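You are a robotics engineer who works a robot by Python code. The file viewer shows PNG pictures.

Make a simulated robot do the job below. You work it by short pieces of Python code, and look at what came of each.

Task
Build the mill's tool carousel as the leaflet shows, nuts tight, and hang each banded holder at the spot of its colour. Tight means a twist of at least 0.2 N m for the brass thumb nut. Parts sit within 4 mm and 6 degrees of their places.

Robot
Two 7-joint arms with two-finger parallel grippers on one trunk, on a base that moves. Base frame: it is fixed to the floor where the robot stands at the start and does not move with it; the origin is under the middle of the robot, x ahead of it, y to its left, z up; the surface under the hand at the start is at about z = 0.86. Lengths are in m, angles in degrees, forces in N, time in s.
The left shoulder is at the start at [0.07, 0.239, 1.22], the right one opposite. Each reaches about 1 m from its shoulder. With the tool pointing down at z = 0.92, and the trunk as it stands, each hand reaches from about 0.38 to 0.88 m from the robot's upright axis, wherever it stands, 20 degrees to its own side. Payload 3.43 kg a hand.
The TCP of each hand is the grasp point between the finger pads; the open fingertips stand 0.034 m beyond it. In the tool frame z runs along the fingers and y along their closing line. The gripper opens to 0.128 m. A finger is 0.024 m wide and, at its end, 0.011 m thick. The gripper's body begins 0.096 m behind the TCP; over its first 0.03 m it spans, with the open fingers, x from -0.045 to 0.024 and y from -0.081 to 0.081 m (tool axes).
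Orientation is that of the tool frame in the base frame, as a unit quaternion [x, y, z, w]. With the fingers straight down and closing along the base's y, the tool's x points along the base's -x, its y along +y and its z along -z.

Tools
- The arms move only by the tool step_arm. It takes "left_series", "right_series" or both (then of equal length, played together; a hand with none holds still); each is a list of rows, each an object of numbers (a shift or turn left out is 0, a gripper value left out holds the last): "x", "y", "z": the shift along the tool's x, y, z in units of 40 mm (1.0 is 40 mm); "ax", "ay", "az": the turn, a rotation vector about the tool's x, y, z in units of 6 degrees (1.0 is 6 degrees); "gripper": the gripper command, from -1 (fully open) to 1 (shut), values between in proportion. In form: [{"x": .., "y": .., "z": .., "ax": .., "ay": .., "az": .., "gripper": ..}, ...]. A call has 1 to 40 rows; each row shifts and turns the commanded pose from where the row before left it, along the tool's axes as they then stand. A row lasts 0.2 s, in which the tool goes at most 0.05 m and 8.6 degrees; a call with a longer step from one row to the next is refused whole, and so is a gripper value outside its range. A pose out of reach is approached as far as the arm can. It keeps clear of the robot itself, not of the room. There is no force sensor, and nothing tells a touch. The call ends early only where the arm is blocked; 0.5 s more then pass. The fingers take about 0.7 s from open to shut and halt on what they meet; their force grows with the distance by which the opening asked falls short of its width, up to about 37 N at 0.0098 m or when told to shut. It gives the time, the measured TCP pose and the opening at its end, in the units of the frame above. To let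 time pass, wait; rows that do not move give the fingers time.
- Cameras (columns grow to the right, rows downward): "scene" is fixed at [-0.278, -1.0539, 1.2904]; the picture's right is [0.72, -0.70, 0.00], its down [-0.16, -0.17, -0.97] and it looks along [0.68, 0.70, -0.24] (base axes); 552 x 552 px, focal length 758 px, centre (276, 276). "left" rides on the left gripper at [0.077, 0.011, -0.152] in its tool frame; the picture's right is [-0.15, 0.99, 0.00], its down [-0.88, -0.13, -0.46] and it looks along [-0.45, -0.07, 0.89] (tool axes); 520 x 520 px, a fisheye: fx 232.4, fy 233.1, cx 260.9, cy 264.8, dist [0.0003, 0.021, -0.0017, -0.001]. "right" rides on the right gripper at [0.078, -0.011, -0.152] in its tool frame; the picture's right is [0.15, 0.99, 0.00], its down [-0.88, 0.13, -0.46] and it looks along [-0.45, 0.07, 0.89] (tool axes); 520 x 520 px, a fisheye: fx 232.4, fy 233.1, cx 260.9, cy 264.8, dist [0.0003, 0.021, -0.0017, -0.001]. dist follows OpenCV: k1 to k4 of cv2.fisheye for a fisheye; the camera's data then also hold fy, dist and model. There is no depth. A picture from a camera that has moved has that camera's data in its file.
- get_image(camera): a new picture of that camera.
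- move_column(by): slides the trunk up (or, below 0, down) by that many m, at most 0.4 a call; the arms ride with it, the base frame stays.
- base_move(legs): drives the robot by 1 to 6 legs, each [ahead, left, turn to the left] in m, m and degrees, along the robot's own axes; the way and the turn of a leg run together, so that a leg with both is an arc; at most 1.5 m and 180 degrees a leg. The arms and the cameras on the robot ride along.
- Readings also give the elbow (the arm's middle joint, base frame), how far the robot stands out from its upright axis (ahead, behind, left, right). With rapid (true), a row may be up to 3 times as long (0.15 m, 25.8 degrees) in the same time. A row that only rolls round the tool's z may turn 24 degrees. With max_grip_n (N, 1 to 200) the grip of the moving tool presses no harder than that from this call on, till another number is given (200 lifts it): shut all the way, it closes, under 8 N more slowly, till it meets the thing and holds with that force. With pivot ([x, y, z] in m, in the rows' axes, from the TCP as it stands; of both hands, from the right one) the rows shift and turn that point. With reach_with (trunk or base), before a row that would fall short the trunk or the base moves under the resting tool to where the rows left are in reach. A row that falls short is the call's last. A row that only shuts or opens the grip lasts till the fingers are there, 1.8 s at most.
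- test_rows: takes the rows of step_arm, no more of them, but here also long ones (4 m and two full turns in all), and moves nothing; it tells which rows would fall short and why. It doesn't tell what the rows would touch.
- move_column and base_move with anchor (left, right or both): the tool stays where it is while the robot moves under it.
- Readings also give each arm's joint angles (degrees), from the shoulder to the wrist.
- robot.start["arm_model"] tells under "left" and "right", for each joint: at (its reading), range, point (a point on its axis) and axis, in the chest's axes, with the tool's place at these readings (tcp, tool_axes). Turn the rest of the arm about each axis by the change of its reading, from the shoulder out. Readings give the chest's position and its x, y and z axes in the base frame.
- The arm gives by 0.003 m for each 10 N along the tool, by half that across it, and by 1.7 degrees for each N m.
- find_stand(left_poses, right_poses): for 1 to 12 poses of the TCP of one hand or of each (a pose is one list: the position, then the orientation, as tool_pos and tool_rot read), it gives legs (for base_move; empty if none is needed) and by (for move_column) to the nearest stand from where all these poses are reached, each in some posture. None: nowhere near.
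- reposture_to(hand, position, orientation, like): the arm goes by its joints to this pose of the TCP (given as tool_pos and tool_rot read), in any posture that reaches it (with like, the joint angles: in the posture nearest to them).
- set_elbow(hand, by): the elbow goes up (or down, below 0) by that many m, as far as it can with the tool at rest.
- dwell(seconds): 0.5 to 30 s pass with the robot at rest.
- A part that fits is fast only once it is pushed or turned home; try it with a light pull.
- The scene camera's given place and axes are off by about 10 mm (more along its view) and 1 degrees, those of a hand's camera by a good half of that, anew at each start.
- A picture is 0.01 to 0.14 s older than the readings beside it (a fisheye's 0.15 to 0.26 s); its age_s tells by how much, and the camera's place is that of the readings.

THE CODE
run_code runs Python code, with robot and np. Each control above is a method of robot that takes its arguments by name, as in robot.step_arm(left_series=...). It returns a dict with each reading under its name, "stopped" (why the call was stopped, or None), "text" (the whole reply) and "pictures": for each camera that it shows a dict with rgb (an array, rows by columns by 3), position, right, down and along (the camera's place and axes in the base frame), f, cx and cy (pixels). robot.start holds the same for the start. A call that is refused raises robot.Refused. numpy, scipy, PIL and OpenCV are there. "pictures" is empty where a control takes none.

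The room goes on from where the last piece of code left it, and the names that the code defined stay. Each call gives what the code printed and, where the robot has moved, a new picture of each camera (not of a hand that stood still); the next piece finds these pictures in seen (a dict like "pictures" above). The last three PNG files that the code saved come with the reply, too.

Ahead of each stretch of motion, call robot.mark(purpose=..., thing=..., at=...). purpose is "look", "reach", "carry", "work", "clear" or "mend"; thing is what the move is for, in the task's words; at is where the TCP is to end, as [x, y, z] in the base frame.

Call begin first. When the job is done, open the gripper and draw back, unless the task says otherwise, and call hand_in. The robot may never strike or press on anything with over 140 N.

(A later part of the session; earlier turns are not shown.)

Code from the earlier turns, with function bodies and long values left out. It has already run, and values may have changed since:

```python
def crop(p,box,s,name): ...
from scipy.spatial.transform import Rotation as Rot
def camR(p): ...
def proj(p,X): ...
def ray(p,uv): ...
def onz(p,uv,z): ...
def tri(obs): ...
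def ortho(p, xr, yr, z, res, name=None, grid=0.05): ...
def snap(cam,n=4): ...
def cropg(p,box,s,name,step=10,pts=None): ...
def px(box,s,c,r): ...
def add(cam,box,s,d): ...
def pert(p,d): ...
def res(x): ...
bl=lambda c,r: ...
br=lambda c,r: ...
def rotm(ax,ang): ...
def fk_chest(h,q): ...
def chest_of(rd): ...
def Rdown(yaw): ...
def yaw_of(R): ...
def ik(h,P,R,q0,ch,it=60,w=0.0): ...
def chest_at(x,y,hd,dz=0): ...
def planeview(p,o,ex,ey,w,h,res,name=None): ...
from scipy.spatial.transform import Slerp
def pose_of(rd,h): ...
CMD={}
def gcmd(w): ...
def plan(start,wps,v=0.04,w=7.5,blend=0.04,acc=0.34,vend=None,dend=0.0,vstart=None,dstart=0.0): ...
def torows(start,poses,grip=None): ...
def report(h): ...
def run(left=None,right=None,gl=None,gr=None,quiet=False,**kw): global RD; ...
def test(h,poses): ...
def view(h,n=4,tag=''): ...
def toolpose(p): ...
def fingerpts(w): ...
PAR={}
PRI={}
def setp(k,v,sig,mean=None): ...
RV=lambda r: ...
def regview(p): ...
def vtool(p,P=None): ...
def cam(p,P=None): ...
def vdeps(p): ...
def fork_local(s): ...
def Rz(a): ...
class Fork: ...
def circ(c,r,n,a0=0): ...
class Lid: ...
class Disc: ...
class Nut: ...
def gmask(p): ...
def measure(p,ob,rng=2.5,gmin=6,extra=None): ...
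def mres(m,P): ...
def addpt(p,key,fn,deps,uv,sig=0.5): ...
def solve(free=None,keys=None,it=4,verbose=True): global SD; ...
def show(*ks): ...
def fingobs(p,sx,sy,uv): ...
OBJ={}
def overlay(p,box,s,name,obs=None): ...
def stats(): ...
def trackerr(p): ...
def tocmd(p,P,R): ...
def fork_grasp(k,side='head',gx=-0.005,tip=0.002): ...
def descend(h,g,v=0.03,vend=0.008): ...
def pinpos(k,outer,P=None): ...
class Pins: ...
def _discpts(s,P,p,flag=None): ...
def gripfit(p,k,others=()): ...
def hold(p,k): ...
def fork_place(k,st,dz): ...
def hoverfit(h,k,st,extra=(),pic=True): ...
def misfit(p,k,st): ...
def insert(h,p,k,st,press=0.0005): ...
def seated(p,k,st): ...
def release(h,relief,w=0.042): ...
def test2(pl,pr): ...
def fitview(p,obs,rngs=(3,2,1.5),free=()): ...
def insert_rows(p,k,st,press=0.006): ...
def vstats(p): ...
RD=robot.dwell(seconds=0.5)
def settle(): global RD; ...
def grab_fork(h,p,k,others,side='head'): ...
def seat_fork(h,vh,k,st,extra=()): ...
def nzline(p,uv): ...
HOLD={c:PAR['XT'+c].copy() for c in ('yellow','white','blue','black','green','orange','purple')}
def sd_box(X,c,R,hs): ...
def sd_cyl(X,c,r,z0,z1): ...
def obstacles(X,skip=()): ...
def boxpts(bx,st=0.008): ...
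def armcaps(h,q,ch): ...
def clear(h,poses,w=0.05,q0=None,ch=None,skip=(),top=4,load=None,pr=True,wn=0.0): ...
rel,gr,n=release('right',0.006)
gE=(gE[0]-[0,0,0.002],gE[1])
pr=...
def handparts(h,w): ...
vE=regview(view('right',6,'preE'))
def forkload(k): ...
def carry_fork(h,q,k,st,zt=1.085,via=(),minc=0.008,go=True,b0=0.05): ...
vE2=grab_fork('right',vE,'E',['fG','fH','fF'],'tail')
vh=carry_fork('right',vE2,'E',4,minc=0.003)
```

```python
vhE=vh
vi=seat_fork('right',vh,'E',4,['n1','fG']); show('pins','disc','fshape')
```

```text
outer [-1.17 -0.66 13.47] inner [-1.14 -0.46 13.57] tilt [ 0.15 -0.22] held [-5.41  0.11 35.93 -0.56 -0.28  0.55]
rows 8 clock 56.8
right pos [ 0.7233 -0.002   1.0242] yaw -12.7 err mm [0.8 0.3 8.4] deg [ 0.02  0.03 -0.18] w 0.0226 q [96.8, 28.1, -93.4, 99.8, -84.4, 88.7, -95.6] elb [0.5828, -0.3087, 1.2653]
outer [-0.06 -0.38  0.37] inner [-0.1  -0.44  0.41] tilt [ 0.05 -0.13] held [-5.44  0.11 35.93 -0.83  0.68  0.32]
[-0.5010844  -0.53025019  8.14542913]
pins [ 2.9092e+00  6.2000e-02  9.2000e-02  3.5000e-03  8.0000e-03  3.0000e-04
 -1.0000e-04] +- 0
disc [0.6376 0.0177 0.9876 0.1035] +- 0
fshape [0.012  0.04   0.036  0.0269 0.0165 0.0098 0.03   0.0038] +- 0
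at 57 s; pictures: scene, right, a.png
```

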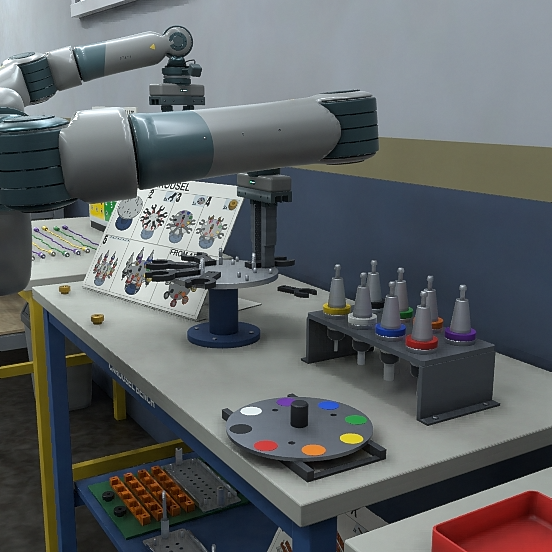

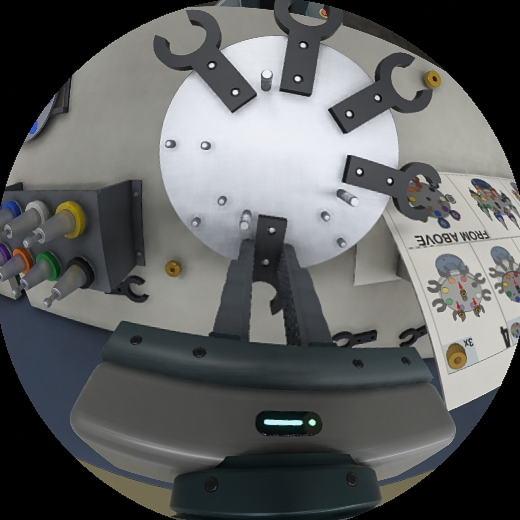

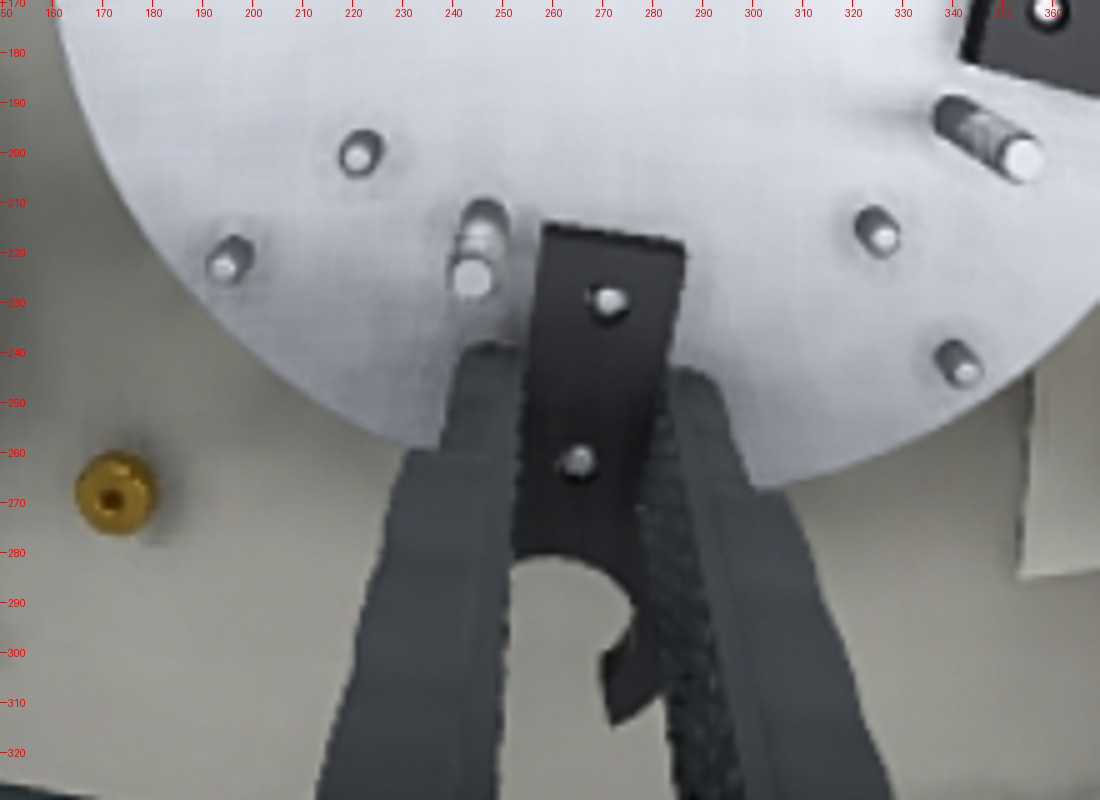

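```python
PRI[vi['id']][1][:3]=0.001
seated(vi,'E',4); viE=vi
rel,gr,n=release('right',0.006)
gF=fork_grasp('F'); gF=(gF[0]-[0,0,0.002],gF[1]); preF=(gF[0]+[0,0,0.053],gF[1])
pr=rel+plan(n,[([n[0][0],n[0][1],1.08],n[1]),([0.835,-0.275,1.075],Rdown(-92)),preF],blend=[0.03,0.06],vstart=0.015,dstart=0.005,vend=0.015)
_,_,b=clear('right',pr[4:]+[gF],w=0.042,top=5); t=test('right',pr); print(t)
if t.startswith('every') and b[0][1][0]>0.008:
    robot.mark(purpose="reach",thing="fork",at=list(map(float,gF[0])))
    run(right=pr+[pr[-1]]*2,gr=gr)
    vF=regview(view('right',6,'preF')); fitview(vF,['fF','n3'],(4,3,2,1.5)); show(vF['id']); print(trackerr(vF)[0]*1e3); vstats(vF)
```

```text
ik err 0.0000 q [  87.   44. -100.   72.  -88.   78.  -56.] [(('body', 'black'), 10, 16), (('finger', 'rack'), 16, 16), (('finger', 'black'), 26, 15), (('finger', 'studs'), 29, 0), (('body', 'green'), 29, 16)]
every row is in reach
rows 22 clock 62.2
right pos [ 0.8262 -0.2855  0.9476] yaw -95.9 err mm [0.4 0.7 2.8] deg [ 0.32 -0.18 -0.06] w 0.0417 q [92.3, 45.6, -99.6, 75.6, -86.4, 82.2, -54.5] elb [0.5153, -0.422, 1.2262]
v29 [ 0.0002 -0.0013 -0.0002 -0.0011 -0.0005  0.001 ] +- [0.0002 0.0002 0.0002 0.0018 0.0019 0.0007]
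[-0.74797639 -0.61273633  1.83300035]
[('fF', 95, 0.15), ('n3', 24, 0.18)]
at 62 s; pictures: scene, right
```

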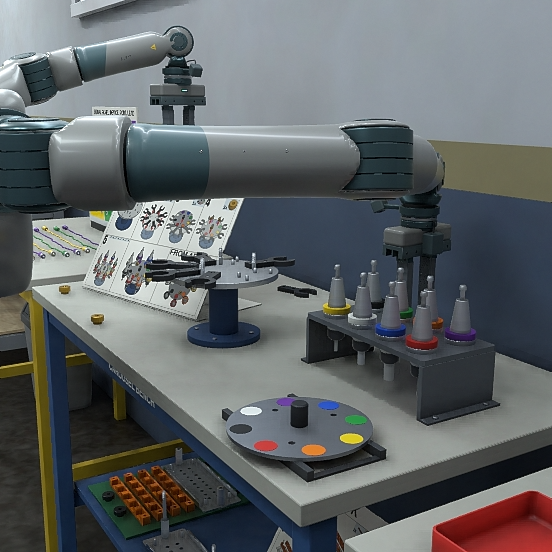

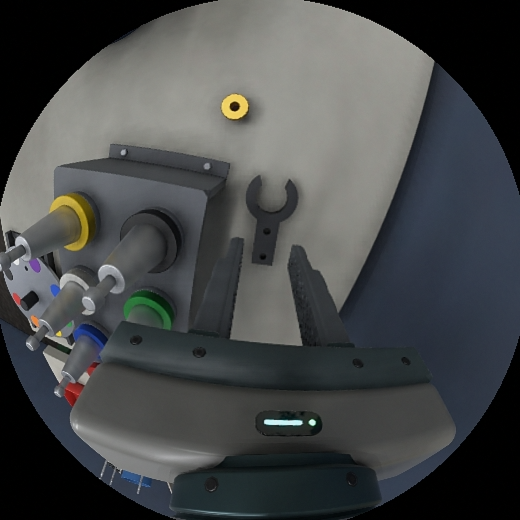

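```python
c=cam(vF); pts=[]
for k in ('black','green','yellow','white'):
    a=HOLD[k]; pts+= [proj(c,a)[None],proj(c,circ([a[0],a[1],0.963],0.024,24)[0]),proj(c,circ([a[0],a[1],1.011],0.009,12)[0])]
cropg(vF,(0,140,260,360),5,'a.png',10,np.vstack(pts))
```

```text
at 62 s; pictures: a.png
```

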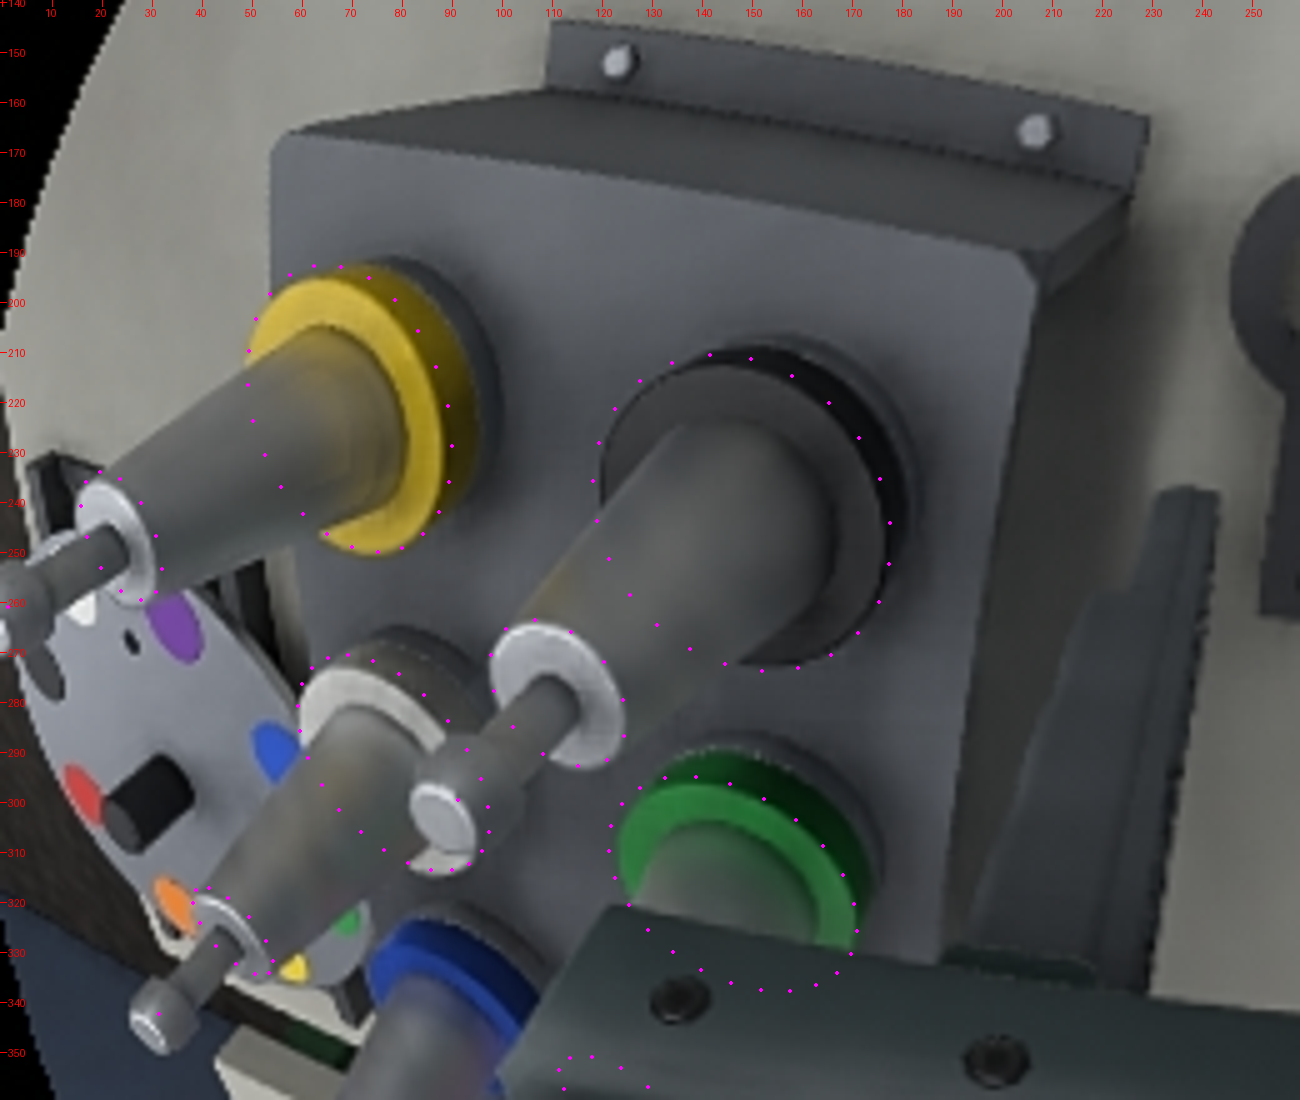

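```python
vF2=grab_fork('right',vF,'F',['n3'])
assert 0.021<RD['right_gripper_width']<0.025
vh=carry_fork('right',vF2,'F',3,zt=1.10,minc=0.003,b0=0.04); vstats(vh)
```

```text
rows 6 clock 64.1
right pos [ 0.8263 -0.2842  0.8944] yaw -96.0 err mm [-0.2  1.3  2.4] deg [ 0.07  0.17 -0.11] w 0.023 q [87.8, 44.5, -100.2, 73.6, -88.3, 78.4, -54.8] elb [0.5192, -0.4161, 1.2046]
hF [ 3.63  0.07 36.07] [[1.0, -0.0018, -0.0032], [-0.0018, -1.0, -0.0058], [-0.0032, 0.0058, -1.0]]
ik err 0.0001 q [102.  20. -99.  96. -79.  84.  43.] [(('load', 'studs'), 7, 17), (('load', 'disc'), 12, 18), (('body', 'black'), 14, 0), (('finger', 'disc'), 14, 18), (('finger', 'studs'), 21, 17)]
rows 21 clock 69.1
right pos [0.7147 0.0653 1.0384] yaw -148.4 err mm [1.1 1.7 2.6] deg [-0.02  0.37 -0.12] w 0.023 q [103.1, 19.7, -99.7, 96.8, -78.1, 83.4, 43.9] elb [0.5926, -0.2538, 1.3102]
outer [ 1.21  1.94 14.18] inner [ 1.19  1.94 14.18] tilt [-0.03  0.03] held [ 3.7   0.07 36.08 -0.78  3.42  0.26]
[('disc', 15, 0.18), ('hF', 61, 0.18), ('p2', 85, 0.19), ('p1', 62, 0.32), ('p4', 65, 0.17)]
at 69 s; pictures: scene, right, a.png
```

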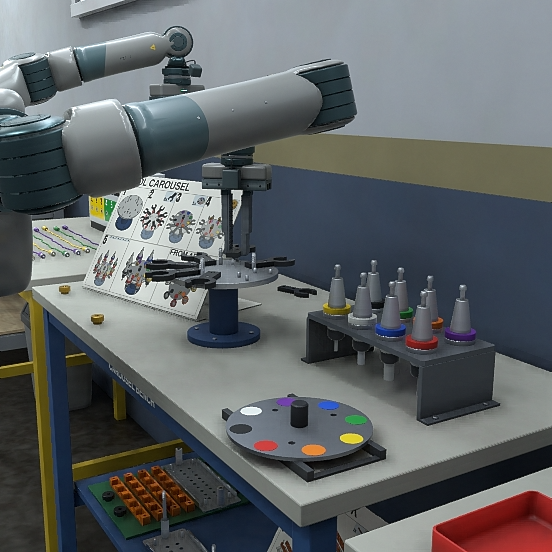

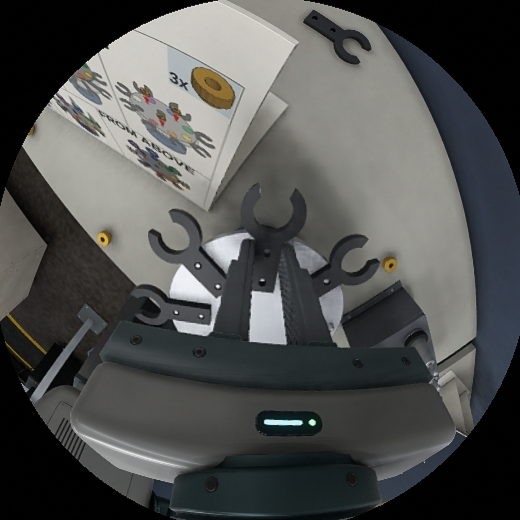

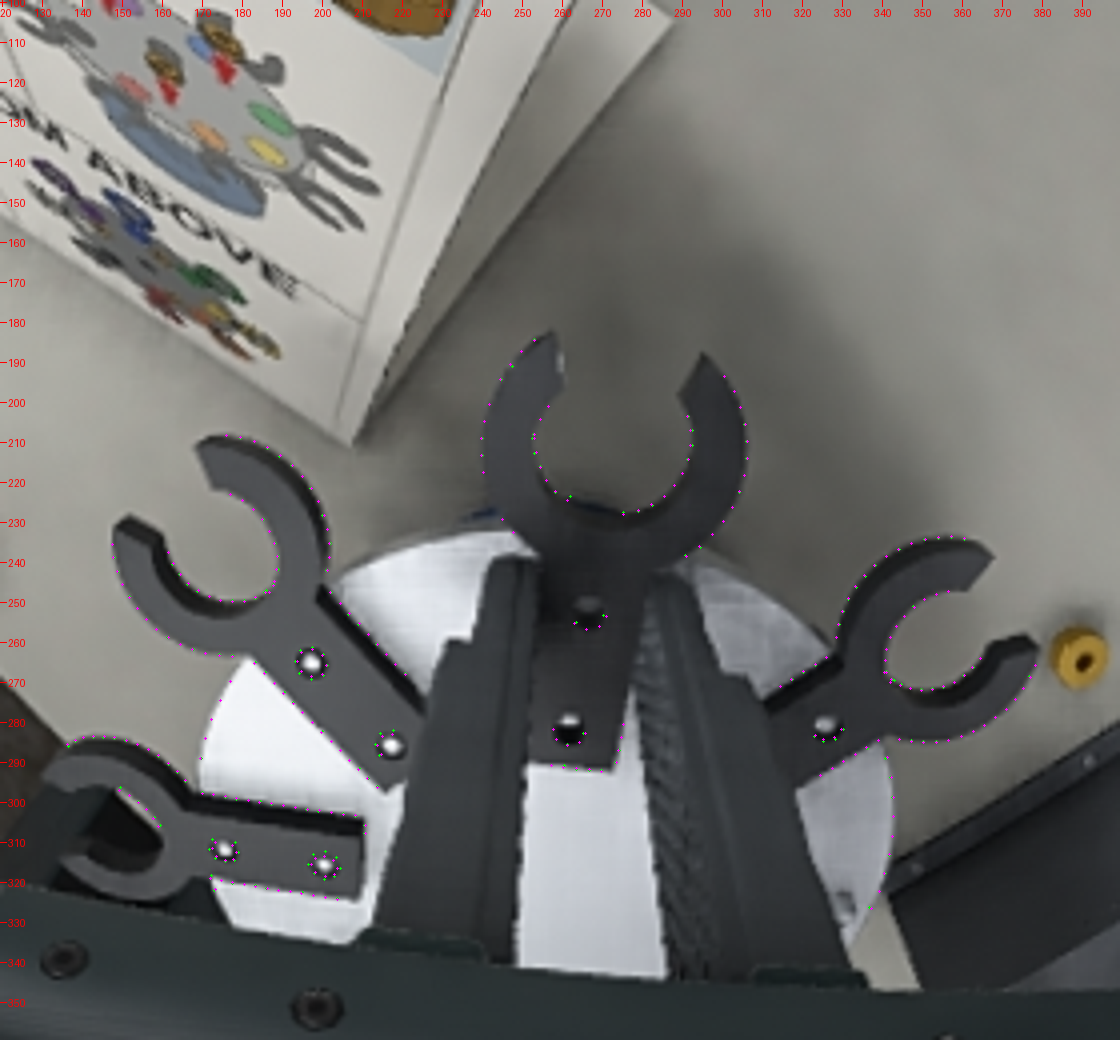

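```python
vi=seat_fork('right',vh,'F',3,['n1','fG','n3'])
```

```text
outer [ 1.25  1.88 14.55] inner [ 1.2   1.89 14.47] tilt [-0.21  0.03] held [ 3.72  0.07 36.06 -0.81  3.69  0.27]
rows 8 clock 70.8
right pos [0.7134 0.0648 1.0239] yaw -148.4 err mm [0.9 3.1 8.7] deg [-0.13  0.01 -0.18] w 0.023 q [101.9, 19.9, -100.3, 97.3, -79.5, 82.4, 44.3] elb [0.5983, -0.2558, 1.303]
outer [-0.06 -0.33  0.06] inner [-0.1  -0.33 -0.08] tilt [-0.33  0.03] held [ 3.74  0.07 36.03 -1.17  3.32  0.1 ]
[0.44748023 1.95097852 8.60016827]
at 71 s; pictures: scene, right, a.png
```

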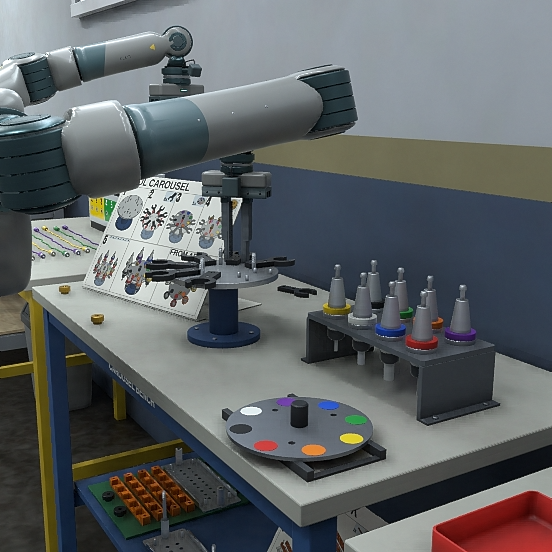

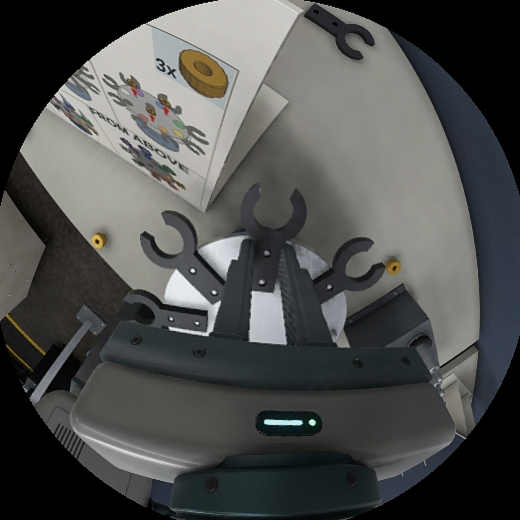

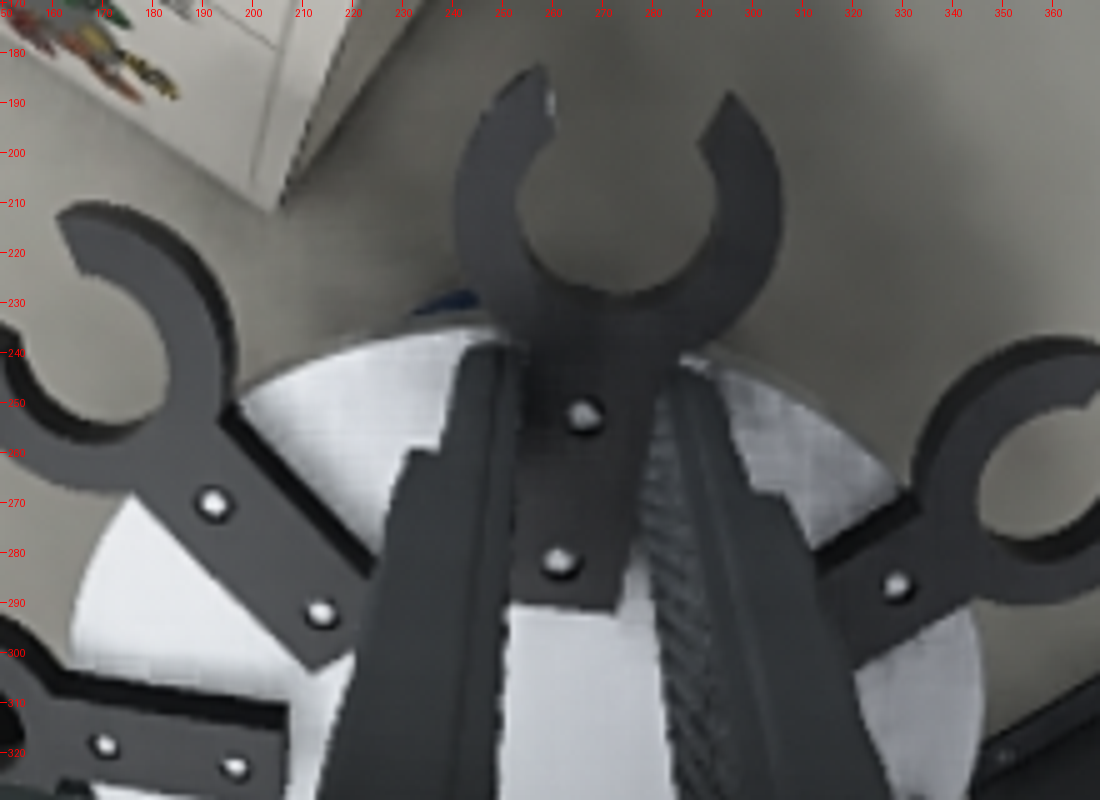

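```python
PRI[vi['id']][1][:3]=0.001
seated(vi,'F',3)
print(RD['robot x, y, heading'],RD['chest position'],RD['trunk travel left (down, up)'])
def ikpath(h,poses,q,chs):
    em=0
    for (P,R),ch in zip(poses,chs): q,e=ik(h,P,R,q,ch,it=20); em=max(em,e)
    return q,em
def lerp_poses(a,b,n):
    sl=Slerp([0,1],Rot.from_matrix(np.array([a[1],b[1]]))); return [(np.array(a[0])+(np.array(b[0])-a[0])*t,sl(t).as_matrix()) for t in np.linspace(0,1,n+1)[1:]]
gG=fork_grasp('G'); gH=fork_grasp('H'); print(gG[0],yaw_of(gG[1]),gH[0],yaw_of(gH[1]))
b0=np.array([0.1172,0.1002,0.1,0])
for st in [(0.15,0.2,-20,0.1),(0.15,0.2,-25,0.1),(0.15,0.2,-25,0.15),(0.15,0.2,-30,0.15),(0.137,0.15,-30,0.12),(0.137,0.15,-35,0.15),(0.125,0.1,-35,0.12),(0.125,0.1,-45,0.15),(0.16,0.25,-25,0.12)]:
    chs=[chest_at(*(b0+(np.array(st)-b0)*t)) for t in np.linspace(0,1,8)]
    q,e=ikpath('left',[CMD['left']]*8,RD['left_joint angles'],chs); ch=chs[-1]; print(st,np.round(q))
    for g in (gH,gG):
        up=(g[0]+[0,0,0.3],g[1]); q1,e=ikpath('left',lerp_poses(CMD['left'],up,6)+lerp_poses(up,g,6),q,[ch]*12)
        clear('left',[g],q0=q1,ch=ch,top=3)
```

```text
[0.1172, 0.1002, 0.1] [0.1241, 0.1009, 1.2198] [-0.7, 0.24]
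[0.98701201 0.17597547 0.89390286] 95.30498980864459 [1.0007424  0.3416016  0.89390286] 110.96913243950726
(0.15, 0.2, -20, 0.1) [108.  62. -98.  99. -81.  97. -34.]
ik err 0.0000 q [  78.   35. -101.   46.  -85.   71.  -37.] [(('fore2', 'leaflet'), 32, 0), (('forearm', 'leaflet'), 41, 0), (('camera', 'wall'), 60, 0)]
ik err 0.0000 q [  78.   17. -100.   35.  -85.   73.  -46.] [(('fore2', 'leaflet'), 23, 0), (('forearm', 'leaflet'), 31, 0), (('body', 'wall'), 34, 0)]
(0.15, 0.2, -25, 0.1) [109.  70. -98. 102. -81.  99. -33.]
ik err 0.0000 q [  78.   43. -102.   54.  -85.   69.  -34.] [(('fore2', 'leaflet'), 41, 0), (('forearm', 'leaflet'), 50, 0), (('camera', 'wall'), 60, 0)]
ik err 0.0000 q [  79.   27. -101.   46.  -86.   71.  -40.] [(('fore2', 'leaflet'), 33, 0), (('body', 'wall'), 34, 0), (('forearm', 'leaflet'), 43, 0)]
(0.15, 0.2, -25, 0.15) [ 105.   71. -100.  104.  -84.   93.  -32.]
ik err 0.0000 q [  74.   40. -102.   47.  -84.   65.  -37.] [(('fore2', 'leaflet'), 53, 0), (('forearm', 'leaflet'), 60, 0), (('camera', 'wall'), 60, 0)]
ik err 0.0000 q [  74.   24. -101.   39.  -86.   68.  -44.] [(('body', 'wall'), 34, 0), (('fore2', 'leaflet'), 42, 0), (('wrist', 'wall'), 48, 0)]
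(0.15, 0.2, -30, 0.15) [ 106.   79. -100.  107.  -85.   95.  -32.]
ik err 0.0000 q [  74.   49. -104.   54.  -83.   63.  -34.] [(('camera', 'wall'), 60, 0), (('body', 'wall'), 61, 0), (('fore2', 'leaflet'), 63, 0)]
ik err 0.0000 q [  74.   33. -102.   48.  -86.   66.  -39.] [(('body', 'wall'), 34, 0), (('wrist', 'wall'), 46, 0), (('fore2', 'leaflet'), 53, 0)]
(0.137, 0.15, -30, 0.12) [110.  82. -99. 102. -85. 101. -40.]
ik err 0.0000 q [  76.   53. -103.   53.  -82.   66.  -40.] [(('fore2', 'leaflet'), 51, 0), (('forearm', 'leaflet'), 57, 0), (('camera', 'wall'), 60, 0)]
ik err 0.0000 q [  77.   39. -102.   52.  -85.   68.  -41.] [(('body', 'wall'), 34, 0), (('fore2', 'leaflet'), 45, 0), (('wrist', 'wall'), 47, 0)]
(0.137, 0.15, -35, 0.15) [ 109.   91. -100.  105.  -88.  100.  -40.]
ik err 0.0000 q [  73.   59. -106.   55.  -79.   60.  -40.] [(('camera', 'wall'), 60, 0), (('body', 'wall'), 61, 0), (('fore2', 'leaflet'), 70, 0)]
ik err 0.0000 q [  75.   46. -104.   55.  -84.   63.  -40.] [(('body', 'wall'), 34, 0), (('wrist', 'wall'), 47, 0), (('finger', 'wall'), 57, 0)]
(0.125, 0.1, -35, 0.12) [114.  93. -98.  99. -89. 106. -48.]
ik err 0.0000 q [  75.   62. -106.   52.  -77.   63.  -46.] [(('fore2', 'leaflet'), 58, 0), (('forearm', 'leaflet'), 60, 0), (('camera', 'wall'), 60, 0)]
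ik err 0.0000 q [  77.   51. -105.   57.  -83.   65.  -44.] [(('body', 'wall'), 34, 0), (('wrist', 'wall'), 48, 0), (('fore2', 'leaflet'), 54, 0)]
(0.125, 0.1, -45, 0.15) [115. 109. -96. 103. -94. 109. -51.]
ik err 0.0000 q [  77.   74. -120.   55.  -66.   53.  -49.] [(('camera', 'wall'), 60, 0), (('body', 'wall'), 61, 0), (('wrist', 'wall'), 79, 0)]
ik err 0.0000 q [  77.   64. -114.   63.  -78.   56.  -43.] [(('body', 'wall'), 34, 0), (('wrist', 'wall'), 47, 0), (('finger', 'wall'), 57, 0)]
(0.16, 0.25, -25, 0.12) [107.  66. -98. 105. -81.  95. -26.]
ik err 0.0000 q [  77.   39. -102.   53.  -86.   68.  -29.] [(('fore2', 'leaflet'), 49, 0), (('forearm', 'leaflet'), 59, 0), (('camera', 'wall'), 60, 0)]
ik err 0.0000 q [  77.   20. -101.   40.  -86.   71.  -40.] [(('body', 'wall'), 34, 0), (('fore2', 'leaflet'), 36, 0), (('forearm', 'leaflet'), 46, 0)]
at 71 s; pictures: none, as the robot has not moved
```

```python
rel,gr,n=release('right',0.006)
pr=rel+plan(n,[([n[0][0],n[0][1],1.09],n[1]),([0.596,-0.331,1.10],Rdown(-60))],blend=[0.03],vstart=0.015,dstart=0.005)
_,_,b=clear('right',pr[4:],w=0.042,top=3); t=test('right',pr); print(t)
assert t.startswith('every') and b[0][1][0]>0.01
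robot.mark(purpose="clear",thing="fork",at=[0.596,-0.331,1.10])
run(right=pr,gr=gr)
robot.mark(purpose="reach",thing="fork",at=[0.932,0.193,1.315])
RD=robot.move_column(by=0.12); print(RD['stopped'],RD['left_tool_pos'],RD['right_tool_pos'])
# one arc that ends at (0.145,0.19), heading -23
th=np.radians(-23.0); dxy=np.array([0.145-0.1172,0.19-0.1002])
M=np.array([[np.sin(th),np.cos(th)-1],[1-np.cos(th),np.sin(th)]])/th
print(np.linalg.solve(M,dxy))
```

```text
ik err 0.0001 q [107.  73. -92. 116. -79. 101. -76.] [(('finger', 'studs'), 27, 0), (('finger', 'yellow'), 30, 9), (('finger', 'white'), 32, 11)]
every row is in reach
rows 18 clock 75.7
right pos [ 0.5948 -0.33    1.102 ] yaw -60.3 err mm [-1.2  1.   2. ] deg [ 0.06  0.1  -0.26] w 0.0418 q [107.4, 73.5, -90.9, 117.5, -78.1, 101.5, -74.5] elb [0.3361, -0.5376, 1.2667]
None [0.8403, 0.4072, 1.3158] [0.5946, -0.3305, 1.2216]
[0.00940166 0.09417068]
at 78 s; pictures: scene, right, left
```

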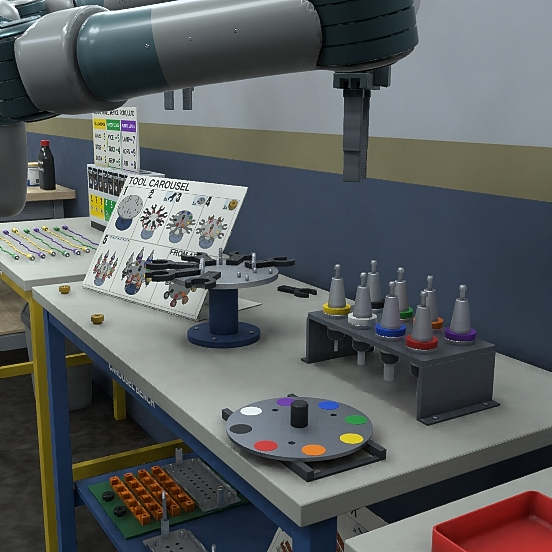

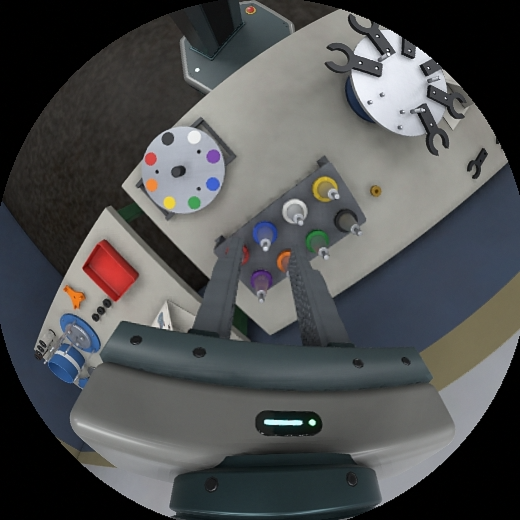

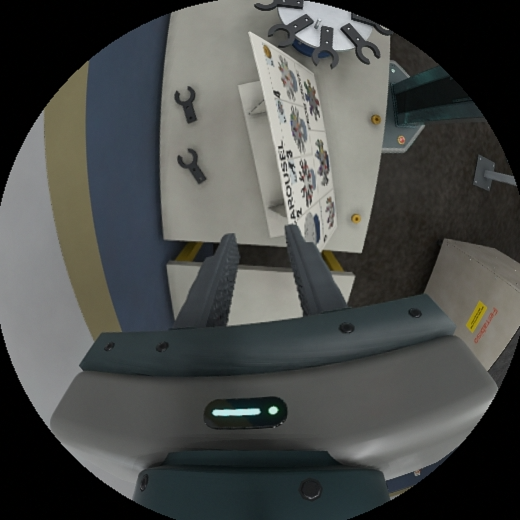

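```python
for h in CMD: CMD[h]=(CMD[h][0]+[0,0,0.12],CMD[h][1])
vRack=regview(view('right',6,'rack'))
before={h:pose_of(RD,h) for h in CMD}; bb=RD['robot x, y, heading']
RD=robot.base_move(legs=[[0.0094,0.094,-23]]); print(RD['text'])
for h in CMD:
    CMD[h]=pose_of(RD,h)
```

```text
clock: 79.7
left_tool_pos: [0.9303, 0.19, 1.3171]
left_tool_rot: [-0.551, 0.835, 0.001, -0.001]
left_gripper_width: 0.0415
left_joint angles: [110.7, 33.8, -94.2, 64.3, -77.4, 103.8, -58.8]
left_elbow: [0.7097, 0.4433, 1.4685]
right_tool_pos: [0.416, -0.3931, 1.2216]
right_tool_rot: [0.664, 0.748, 0.001, -0.002]
right_gripper_width: 0.0418
right_joint angles: [108.5, 73.3, -91.7, 117.4, -77.7, 101.6, -74.5]
right_elbow: [0.0963, -0.4857, 1.3854]
trunk travel left (down, up): [-0.818, 0.122]
robot x, y, heading: [0.1473, 0.1905, -22.9]
stands out: [0.786, 0.299, 0.523, 0.716]
chest position: [0.1519, 0.1866, 1.3363]
chest axes: [[0.9207, -0.3903, -0.004], [0.3903, 0.9207, 0.0012], [0.0033, -0.0027, 1.0]]
at 80 s; pictures: scene, right, left
```

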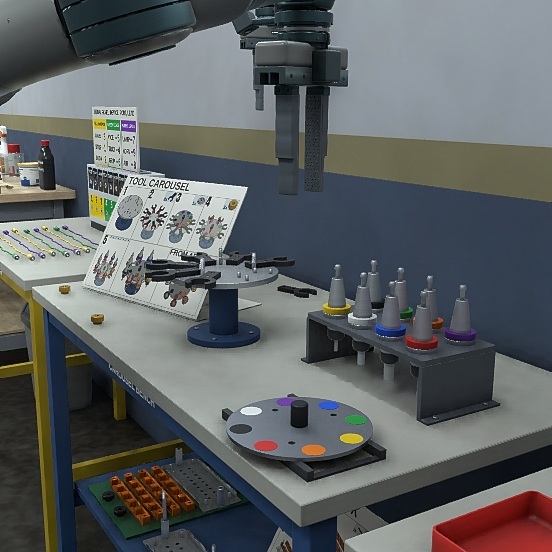

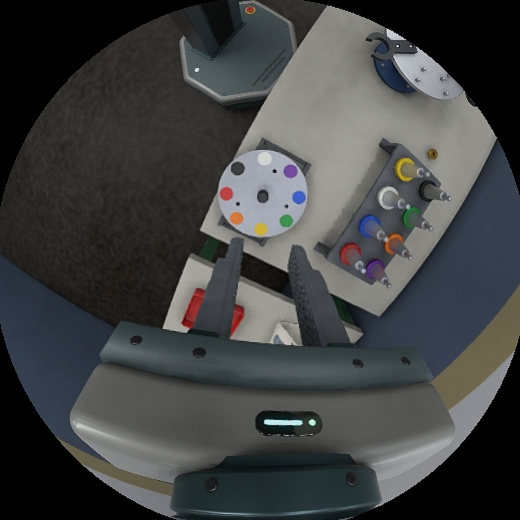

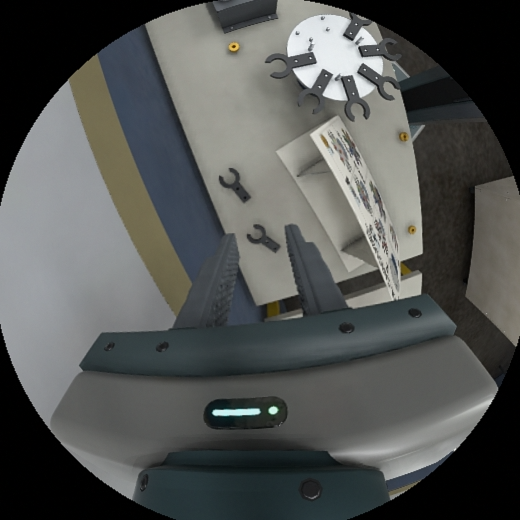

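```python
vRack2=regview(view('right',6,'rack2'))
gG=fork_grasp('G'); preG=(gG[0]+[0,0,0.053],gG[1])
pl=plan(CMD['left'],[([0.98,0.177,1.13],Rdown(92)),preG],blend=0.08,vend=0.015)
_,_,b=clear('left',pl+[gG],w=0.05,top=5); t=test('left',pl+[gG]); print(t)
if t.startswith('every') and b[0][1][0]>0.015:
    robot.mark(purpose="reach",thing="fork",at=list(map(float,gG[0])))
    run(left=pl+[pl[-1]]*2,gl={1:0.05})
    vG=regview(view('left',6,'preG')); fitview(vG,['fG','fH','n3'],(4,3,2,1.5)); show(vG['id']); print(trackerr(vG)[0]*1e3); vstats(vG)
    clear('left',[gG],w=0.05,top=5)
```

```text
ik err 0.0001 q [  77.   23. -100.   40.  -86.   71.  -44.] [(('fore2', 'leaflet'), 32, 13), (('body', 'wall'), 34, 12), (('forearm', 'leaflet'), 40, 13), (('wrist', 'wall'), 47, 12), (('finger', 'wall'), 57, 12)]
every row is in reach
rows 15 clock 83.8
left pos [0.9864 0.1794 0.9467] yaw 95.4 err mm [-0.6  3.4 -0.2] deg [-0.25  0.07  0.12] w 0.0499 q [82.2, 27.6, -101.0, 49.2, -85.4, 74.2, -40.0] elb [0.7309, 0.3874, 1.2744]
v35 [-0.0002 -0.0023 -0.0011 -0.003   0.0006 -0.0001] +- [0.0002 0.0002 0.0003 0.0017 0.0019 0.001 ]
[-0.40260804  1.62797613 -1.2442193 ]
[('fG', 97, 0.16), ('fH', 10, 0.1)]
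ik err 0.0000 q [  77.   23. -101.   41.  -85.   71.  -44.] [(('fore2', 'leaflet'), 31, 0), (('body', 'wall'), 34, 0), (('forearm', 'leaflet'), 40, 0), (('wrist', 'wall'), 48, 0), (('finger', 'wall'), 57, 0)]
at 84 s; pictures: scene, left
```

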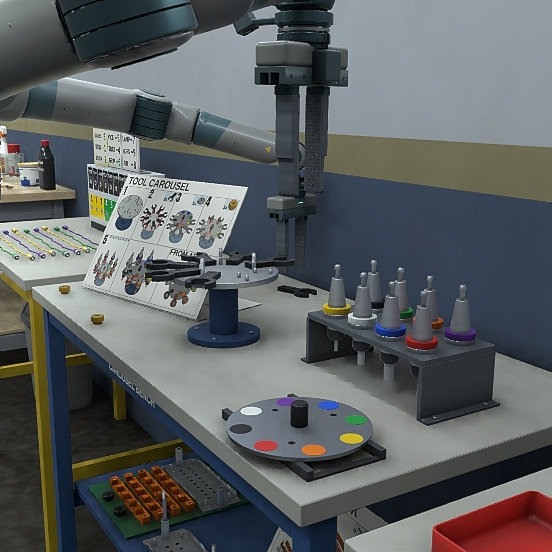

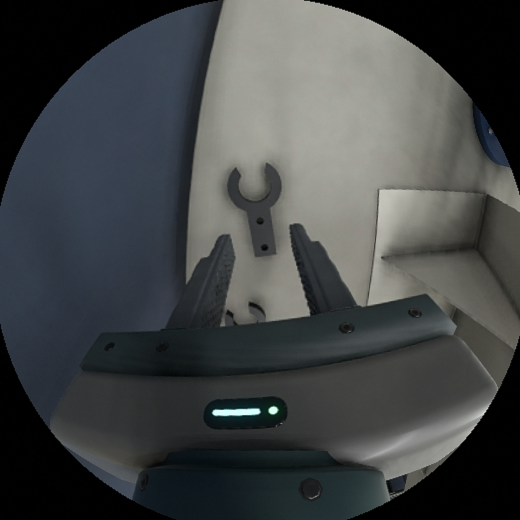

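```python
vG2=grab_fork('left',vG,'G',['fH'])
assert 0.021<RD['left_gripper_width']<0.025
vh=carry_fork('left',vG2,'G',6,zt=1.08,via=[([0.84,0.04,1.09],Rdown(88))],minc=0.003,b0=0.08); vstats(vh)
```

```text
rows 6 clock 86.1
left pos [0.9885 0.1767 0.8941] yaw 95.1 err mm [ 1.1  2.4 -1. ] deg [-0.14  0.22 -0.04] w 0.0226 q [77.7, 24.3, -100.9, 42.5, -86.0, 70.9, -43.4] elb [0.7224, 0.369, 1.2407]
hG [ 5.17  0.05 35.43] [[1.0, 0.0075, -0.0029], [0.0075, -1.0, 0.0007], [-0.0029, -0.0008, -1.0]]
ik err 0.0001 q [  92.    8. -102.   98.  -90.   79.   10.] [(('load', 'disc'), 16, 19), (('finger', 'disc'), 17, 19), (('load', 'studs'), 28, 15), (('finger', 'studs'), 30, 14), (('body', 'wall'), 34, 0)]
rows 22 clock 90.8
left pos [ 0.6169 -0.0678  1.0382] yaw 77.2 err mm [-0.5  1.9 -0.8] deg [-0.34  0.09  0.16] w 0.0226 q [91.2, 9.3, -101.3, 99.9, -91.1, 79.1, 10.8] elb [0.7164, 0.253, 1.3414]
outer [-1.01 -1.32 14.86] inner [-1.08 -1.27 14.84] tilt [-0.2   0.09] held [ 5.16 -0.   35.55  0.41  1.65  0.6 ]
[('pins', 9, 0.32), ('disc', 13, 0.34), ('hG', 69, 0.12), ('p0', 29, 0.11), ('p7', 76, 0.14), ('p4', 27, 0.14)]
at 91 s; pictures: scene, left, a.png
```

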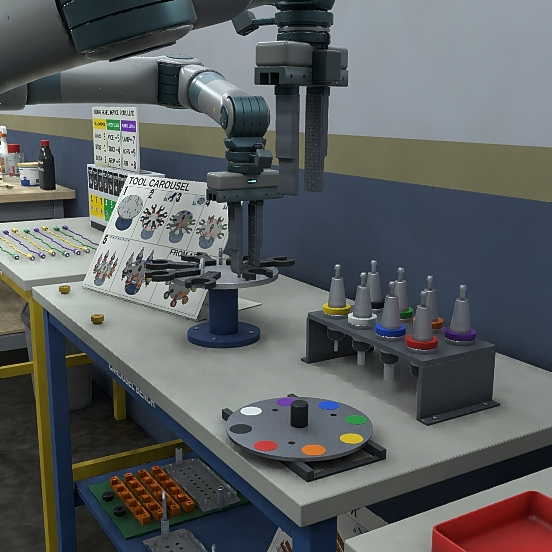

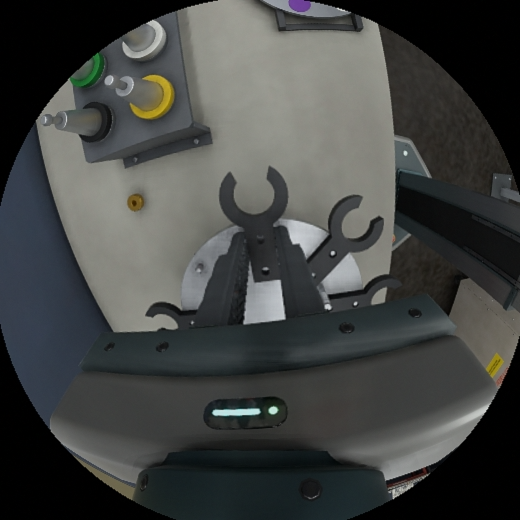

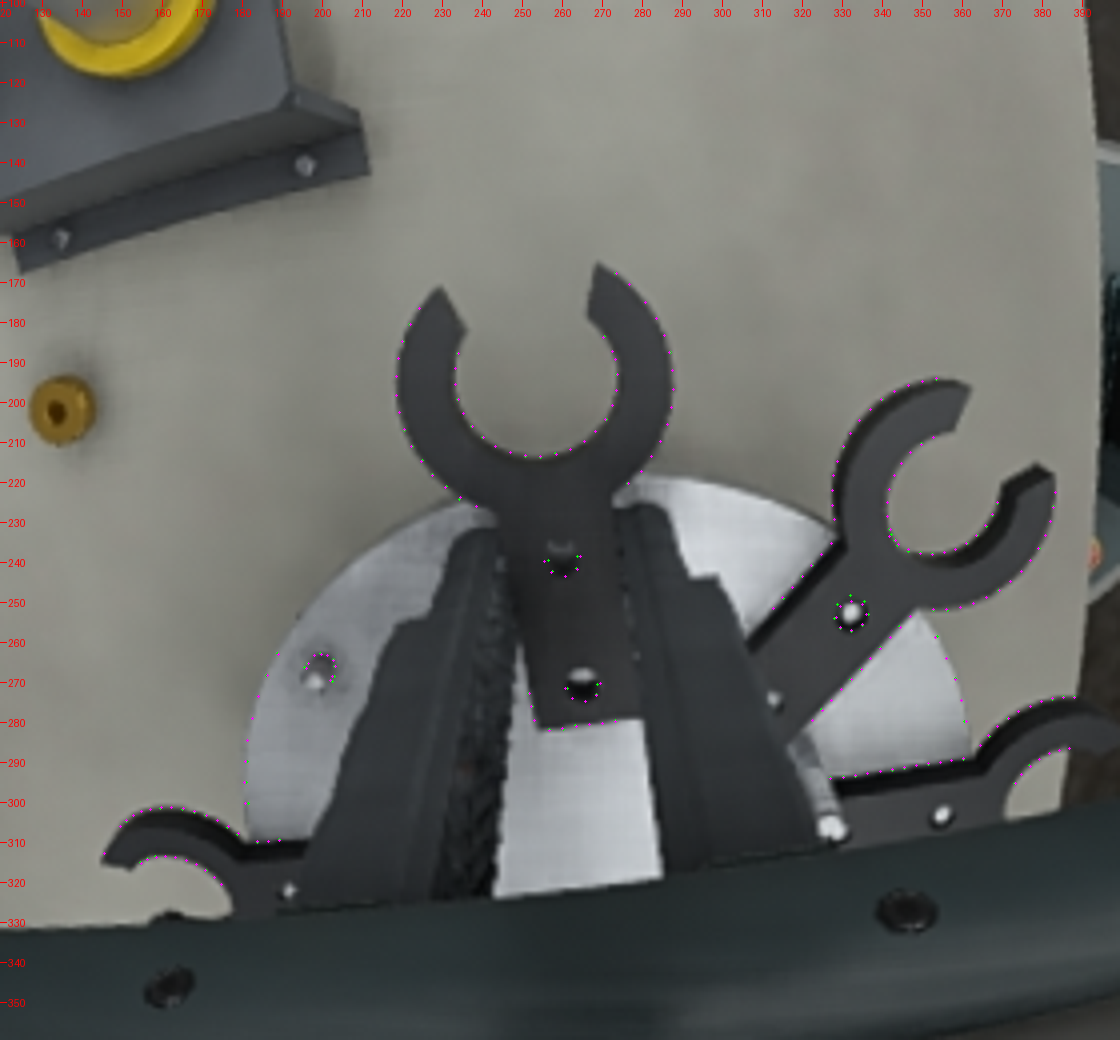

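```python
vi=seat_fork('left',vh,'G',6,['n3'])
```

```text
outer [-0.95 -1.29 14.82] inner [-1.02 -1.24 14.81] tilt [-0.2   0.07] held [ 5.27  0.   35.57  0.38  1.8   0.19]
rows 8 clock 92.4
left pos [ 0.6171 -0.0646  1.0229] yaw 77.3 err mm [-1.4  3.9  4.7] deg [-0.34 -0.2   0.39] w 0.0226 q [89.8, 9.5, -102.0, 99.3, -92.4, 78.2, 10.3] elb [0.7152, 0.2546, 1.3316]
outer [0.55 0.35 0.07] inner [ 0.48  0.4  -0.04] tilt [-0.06  0.22] held [ 5.26 -0.   35.61  1.06  1.54 -0.07]
[-0.13806874  2.11310726  5.33775106]
at 92 s; pictures: scene, left, a.png
```

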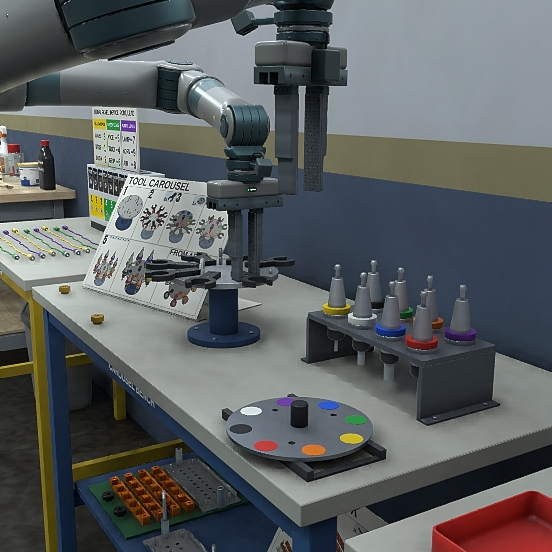

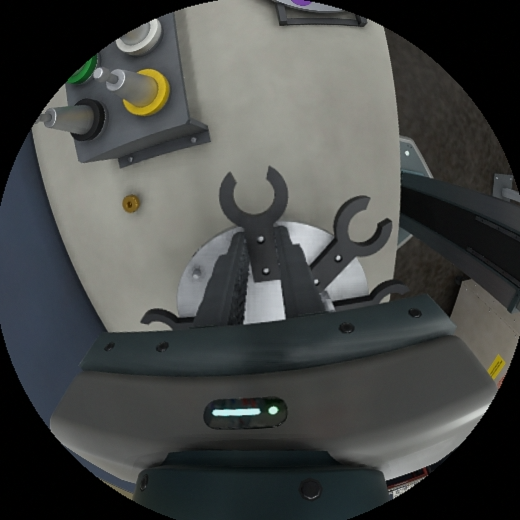

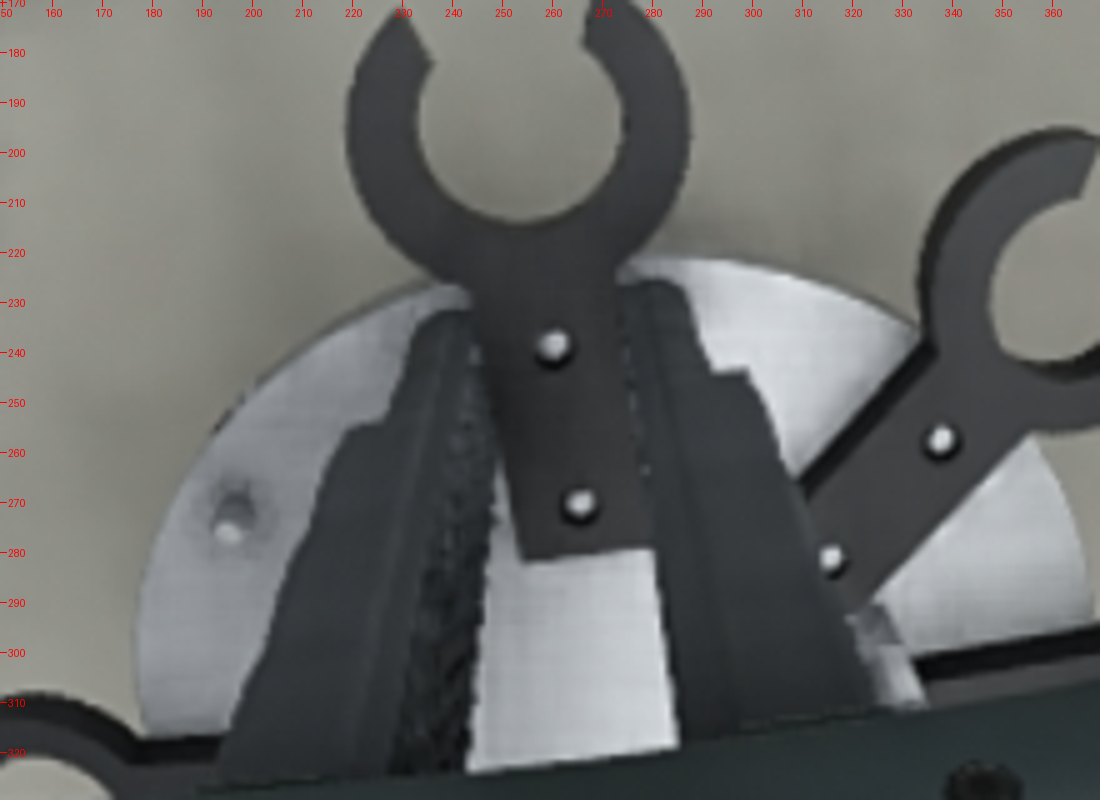

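```python
PRI[vi['id']][1][:3]=0.001
seated(vi,'G',6)
rel,gl,n=release('left',0.006)
gH=fork_grasp('H'); preH=(gH[0]+[0,0,0.054],gH[1])
pl=rel+plan(n,[([n[0][0],n[0][1],1.088],n[1]),([0.91,0.07,1.09],Rdown(92)),([0.998,0.338,1.04],gH[1]),preH],blend=[0.03,0.1,0.06],vstart=0.015,dstart=0.005,vend=0.015)
gl[8]=0.05
_,_,b=clear('left',pl[4:]+[gH],w=0.05,top=5); t=test('left',pl+[gH]); print(t)
if t.startswith('every') and b[0][1][0]>0.015:
    robot.mark(purpose="reach",thing="fork",at=list(map(float,gH[0])))
    run(left=pl+[pl[-1]]*2,gl=gl)
    vH1=regview(view('left',6,'preH')); fitview(vH1,['fH'],(4,3,2,1.5)); show(vH1['id']); print(trackerr(vH1)[0]*1e3); vstats(vH1)
    clear('left',[gH],w=0.05,top=5)
```

```text
ik err 0.0001 q [  76.   39. -101.   47.  -85.   69.  -38.] [(('finger', 'studs'), 32, 3), (('fore2', 'leaflet'), 40, 20), (('finger', 'fork6'), 47, 0), (('forearm', 'leaflet'), 48, 20), (('finger', 'disc'), 56, 0)]
every row is in reach
rows 26 clock 97.9
left pos [1.0005 0.3461 0.9457] yaw 110.9 err mm [-0.1  4.2 -2.3] deg [-0.35  0.1  -0.06] w 0.0495 q [81.8, 43.5, -101.5, 55.4, -84.9, 72.3, -34.6] elb [0.7134, 0.5045, 1.2822]
v39 [-0.0008 -0.0006  0.0006 -0.0005  0.0009 -0.0009] +- [0.0002 0.0002 0.0003 0.0019 0.0019 0.0012]
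[-0.81198682  4.25671775 -1.41844154]
[('fH', 99, 0.14)]
ik err 0.0000 q [  77.   39. -101.   48.  -84.   69.  -38.] [(('fore2', 'leaflet'), 40, 0), (('forearm', 'leaflet'), 49, 0), (('camera', 'wall'), 60, 0), (('body', 'wall'), 61, 0), (('wrist', 'wall'), 76, 0)]
at 98 s; pictures: scene, left
```

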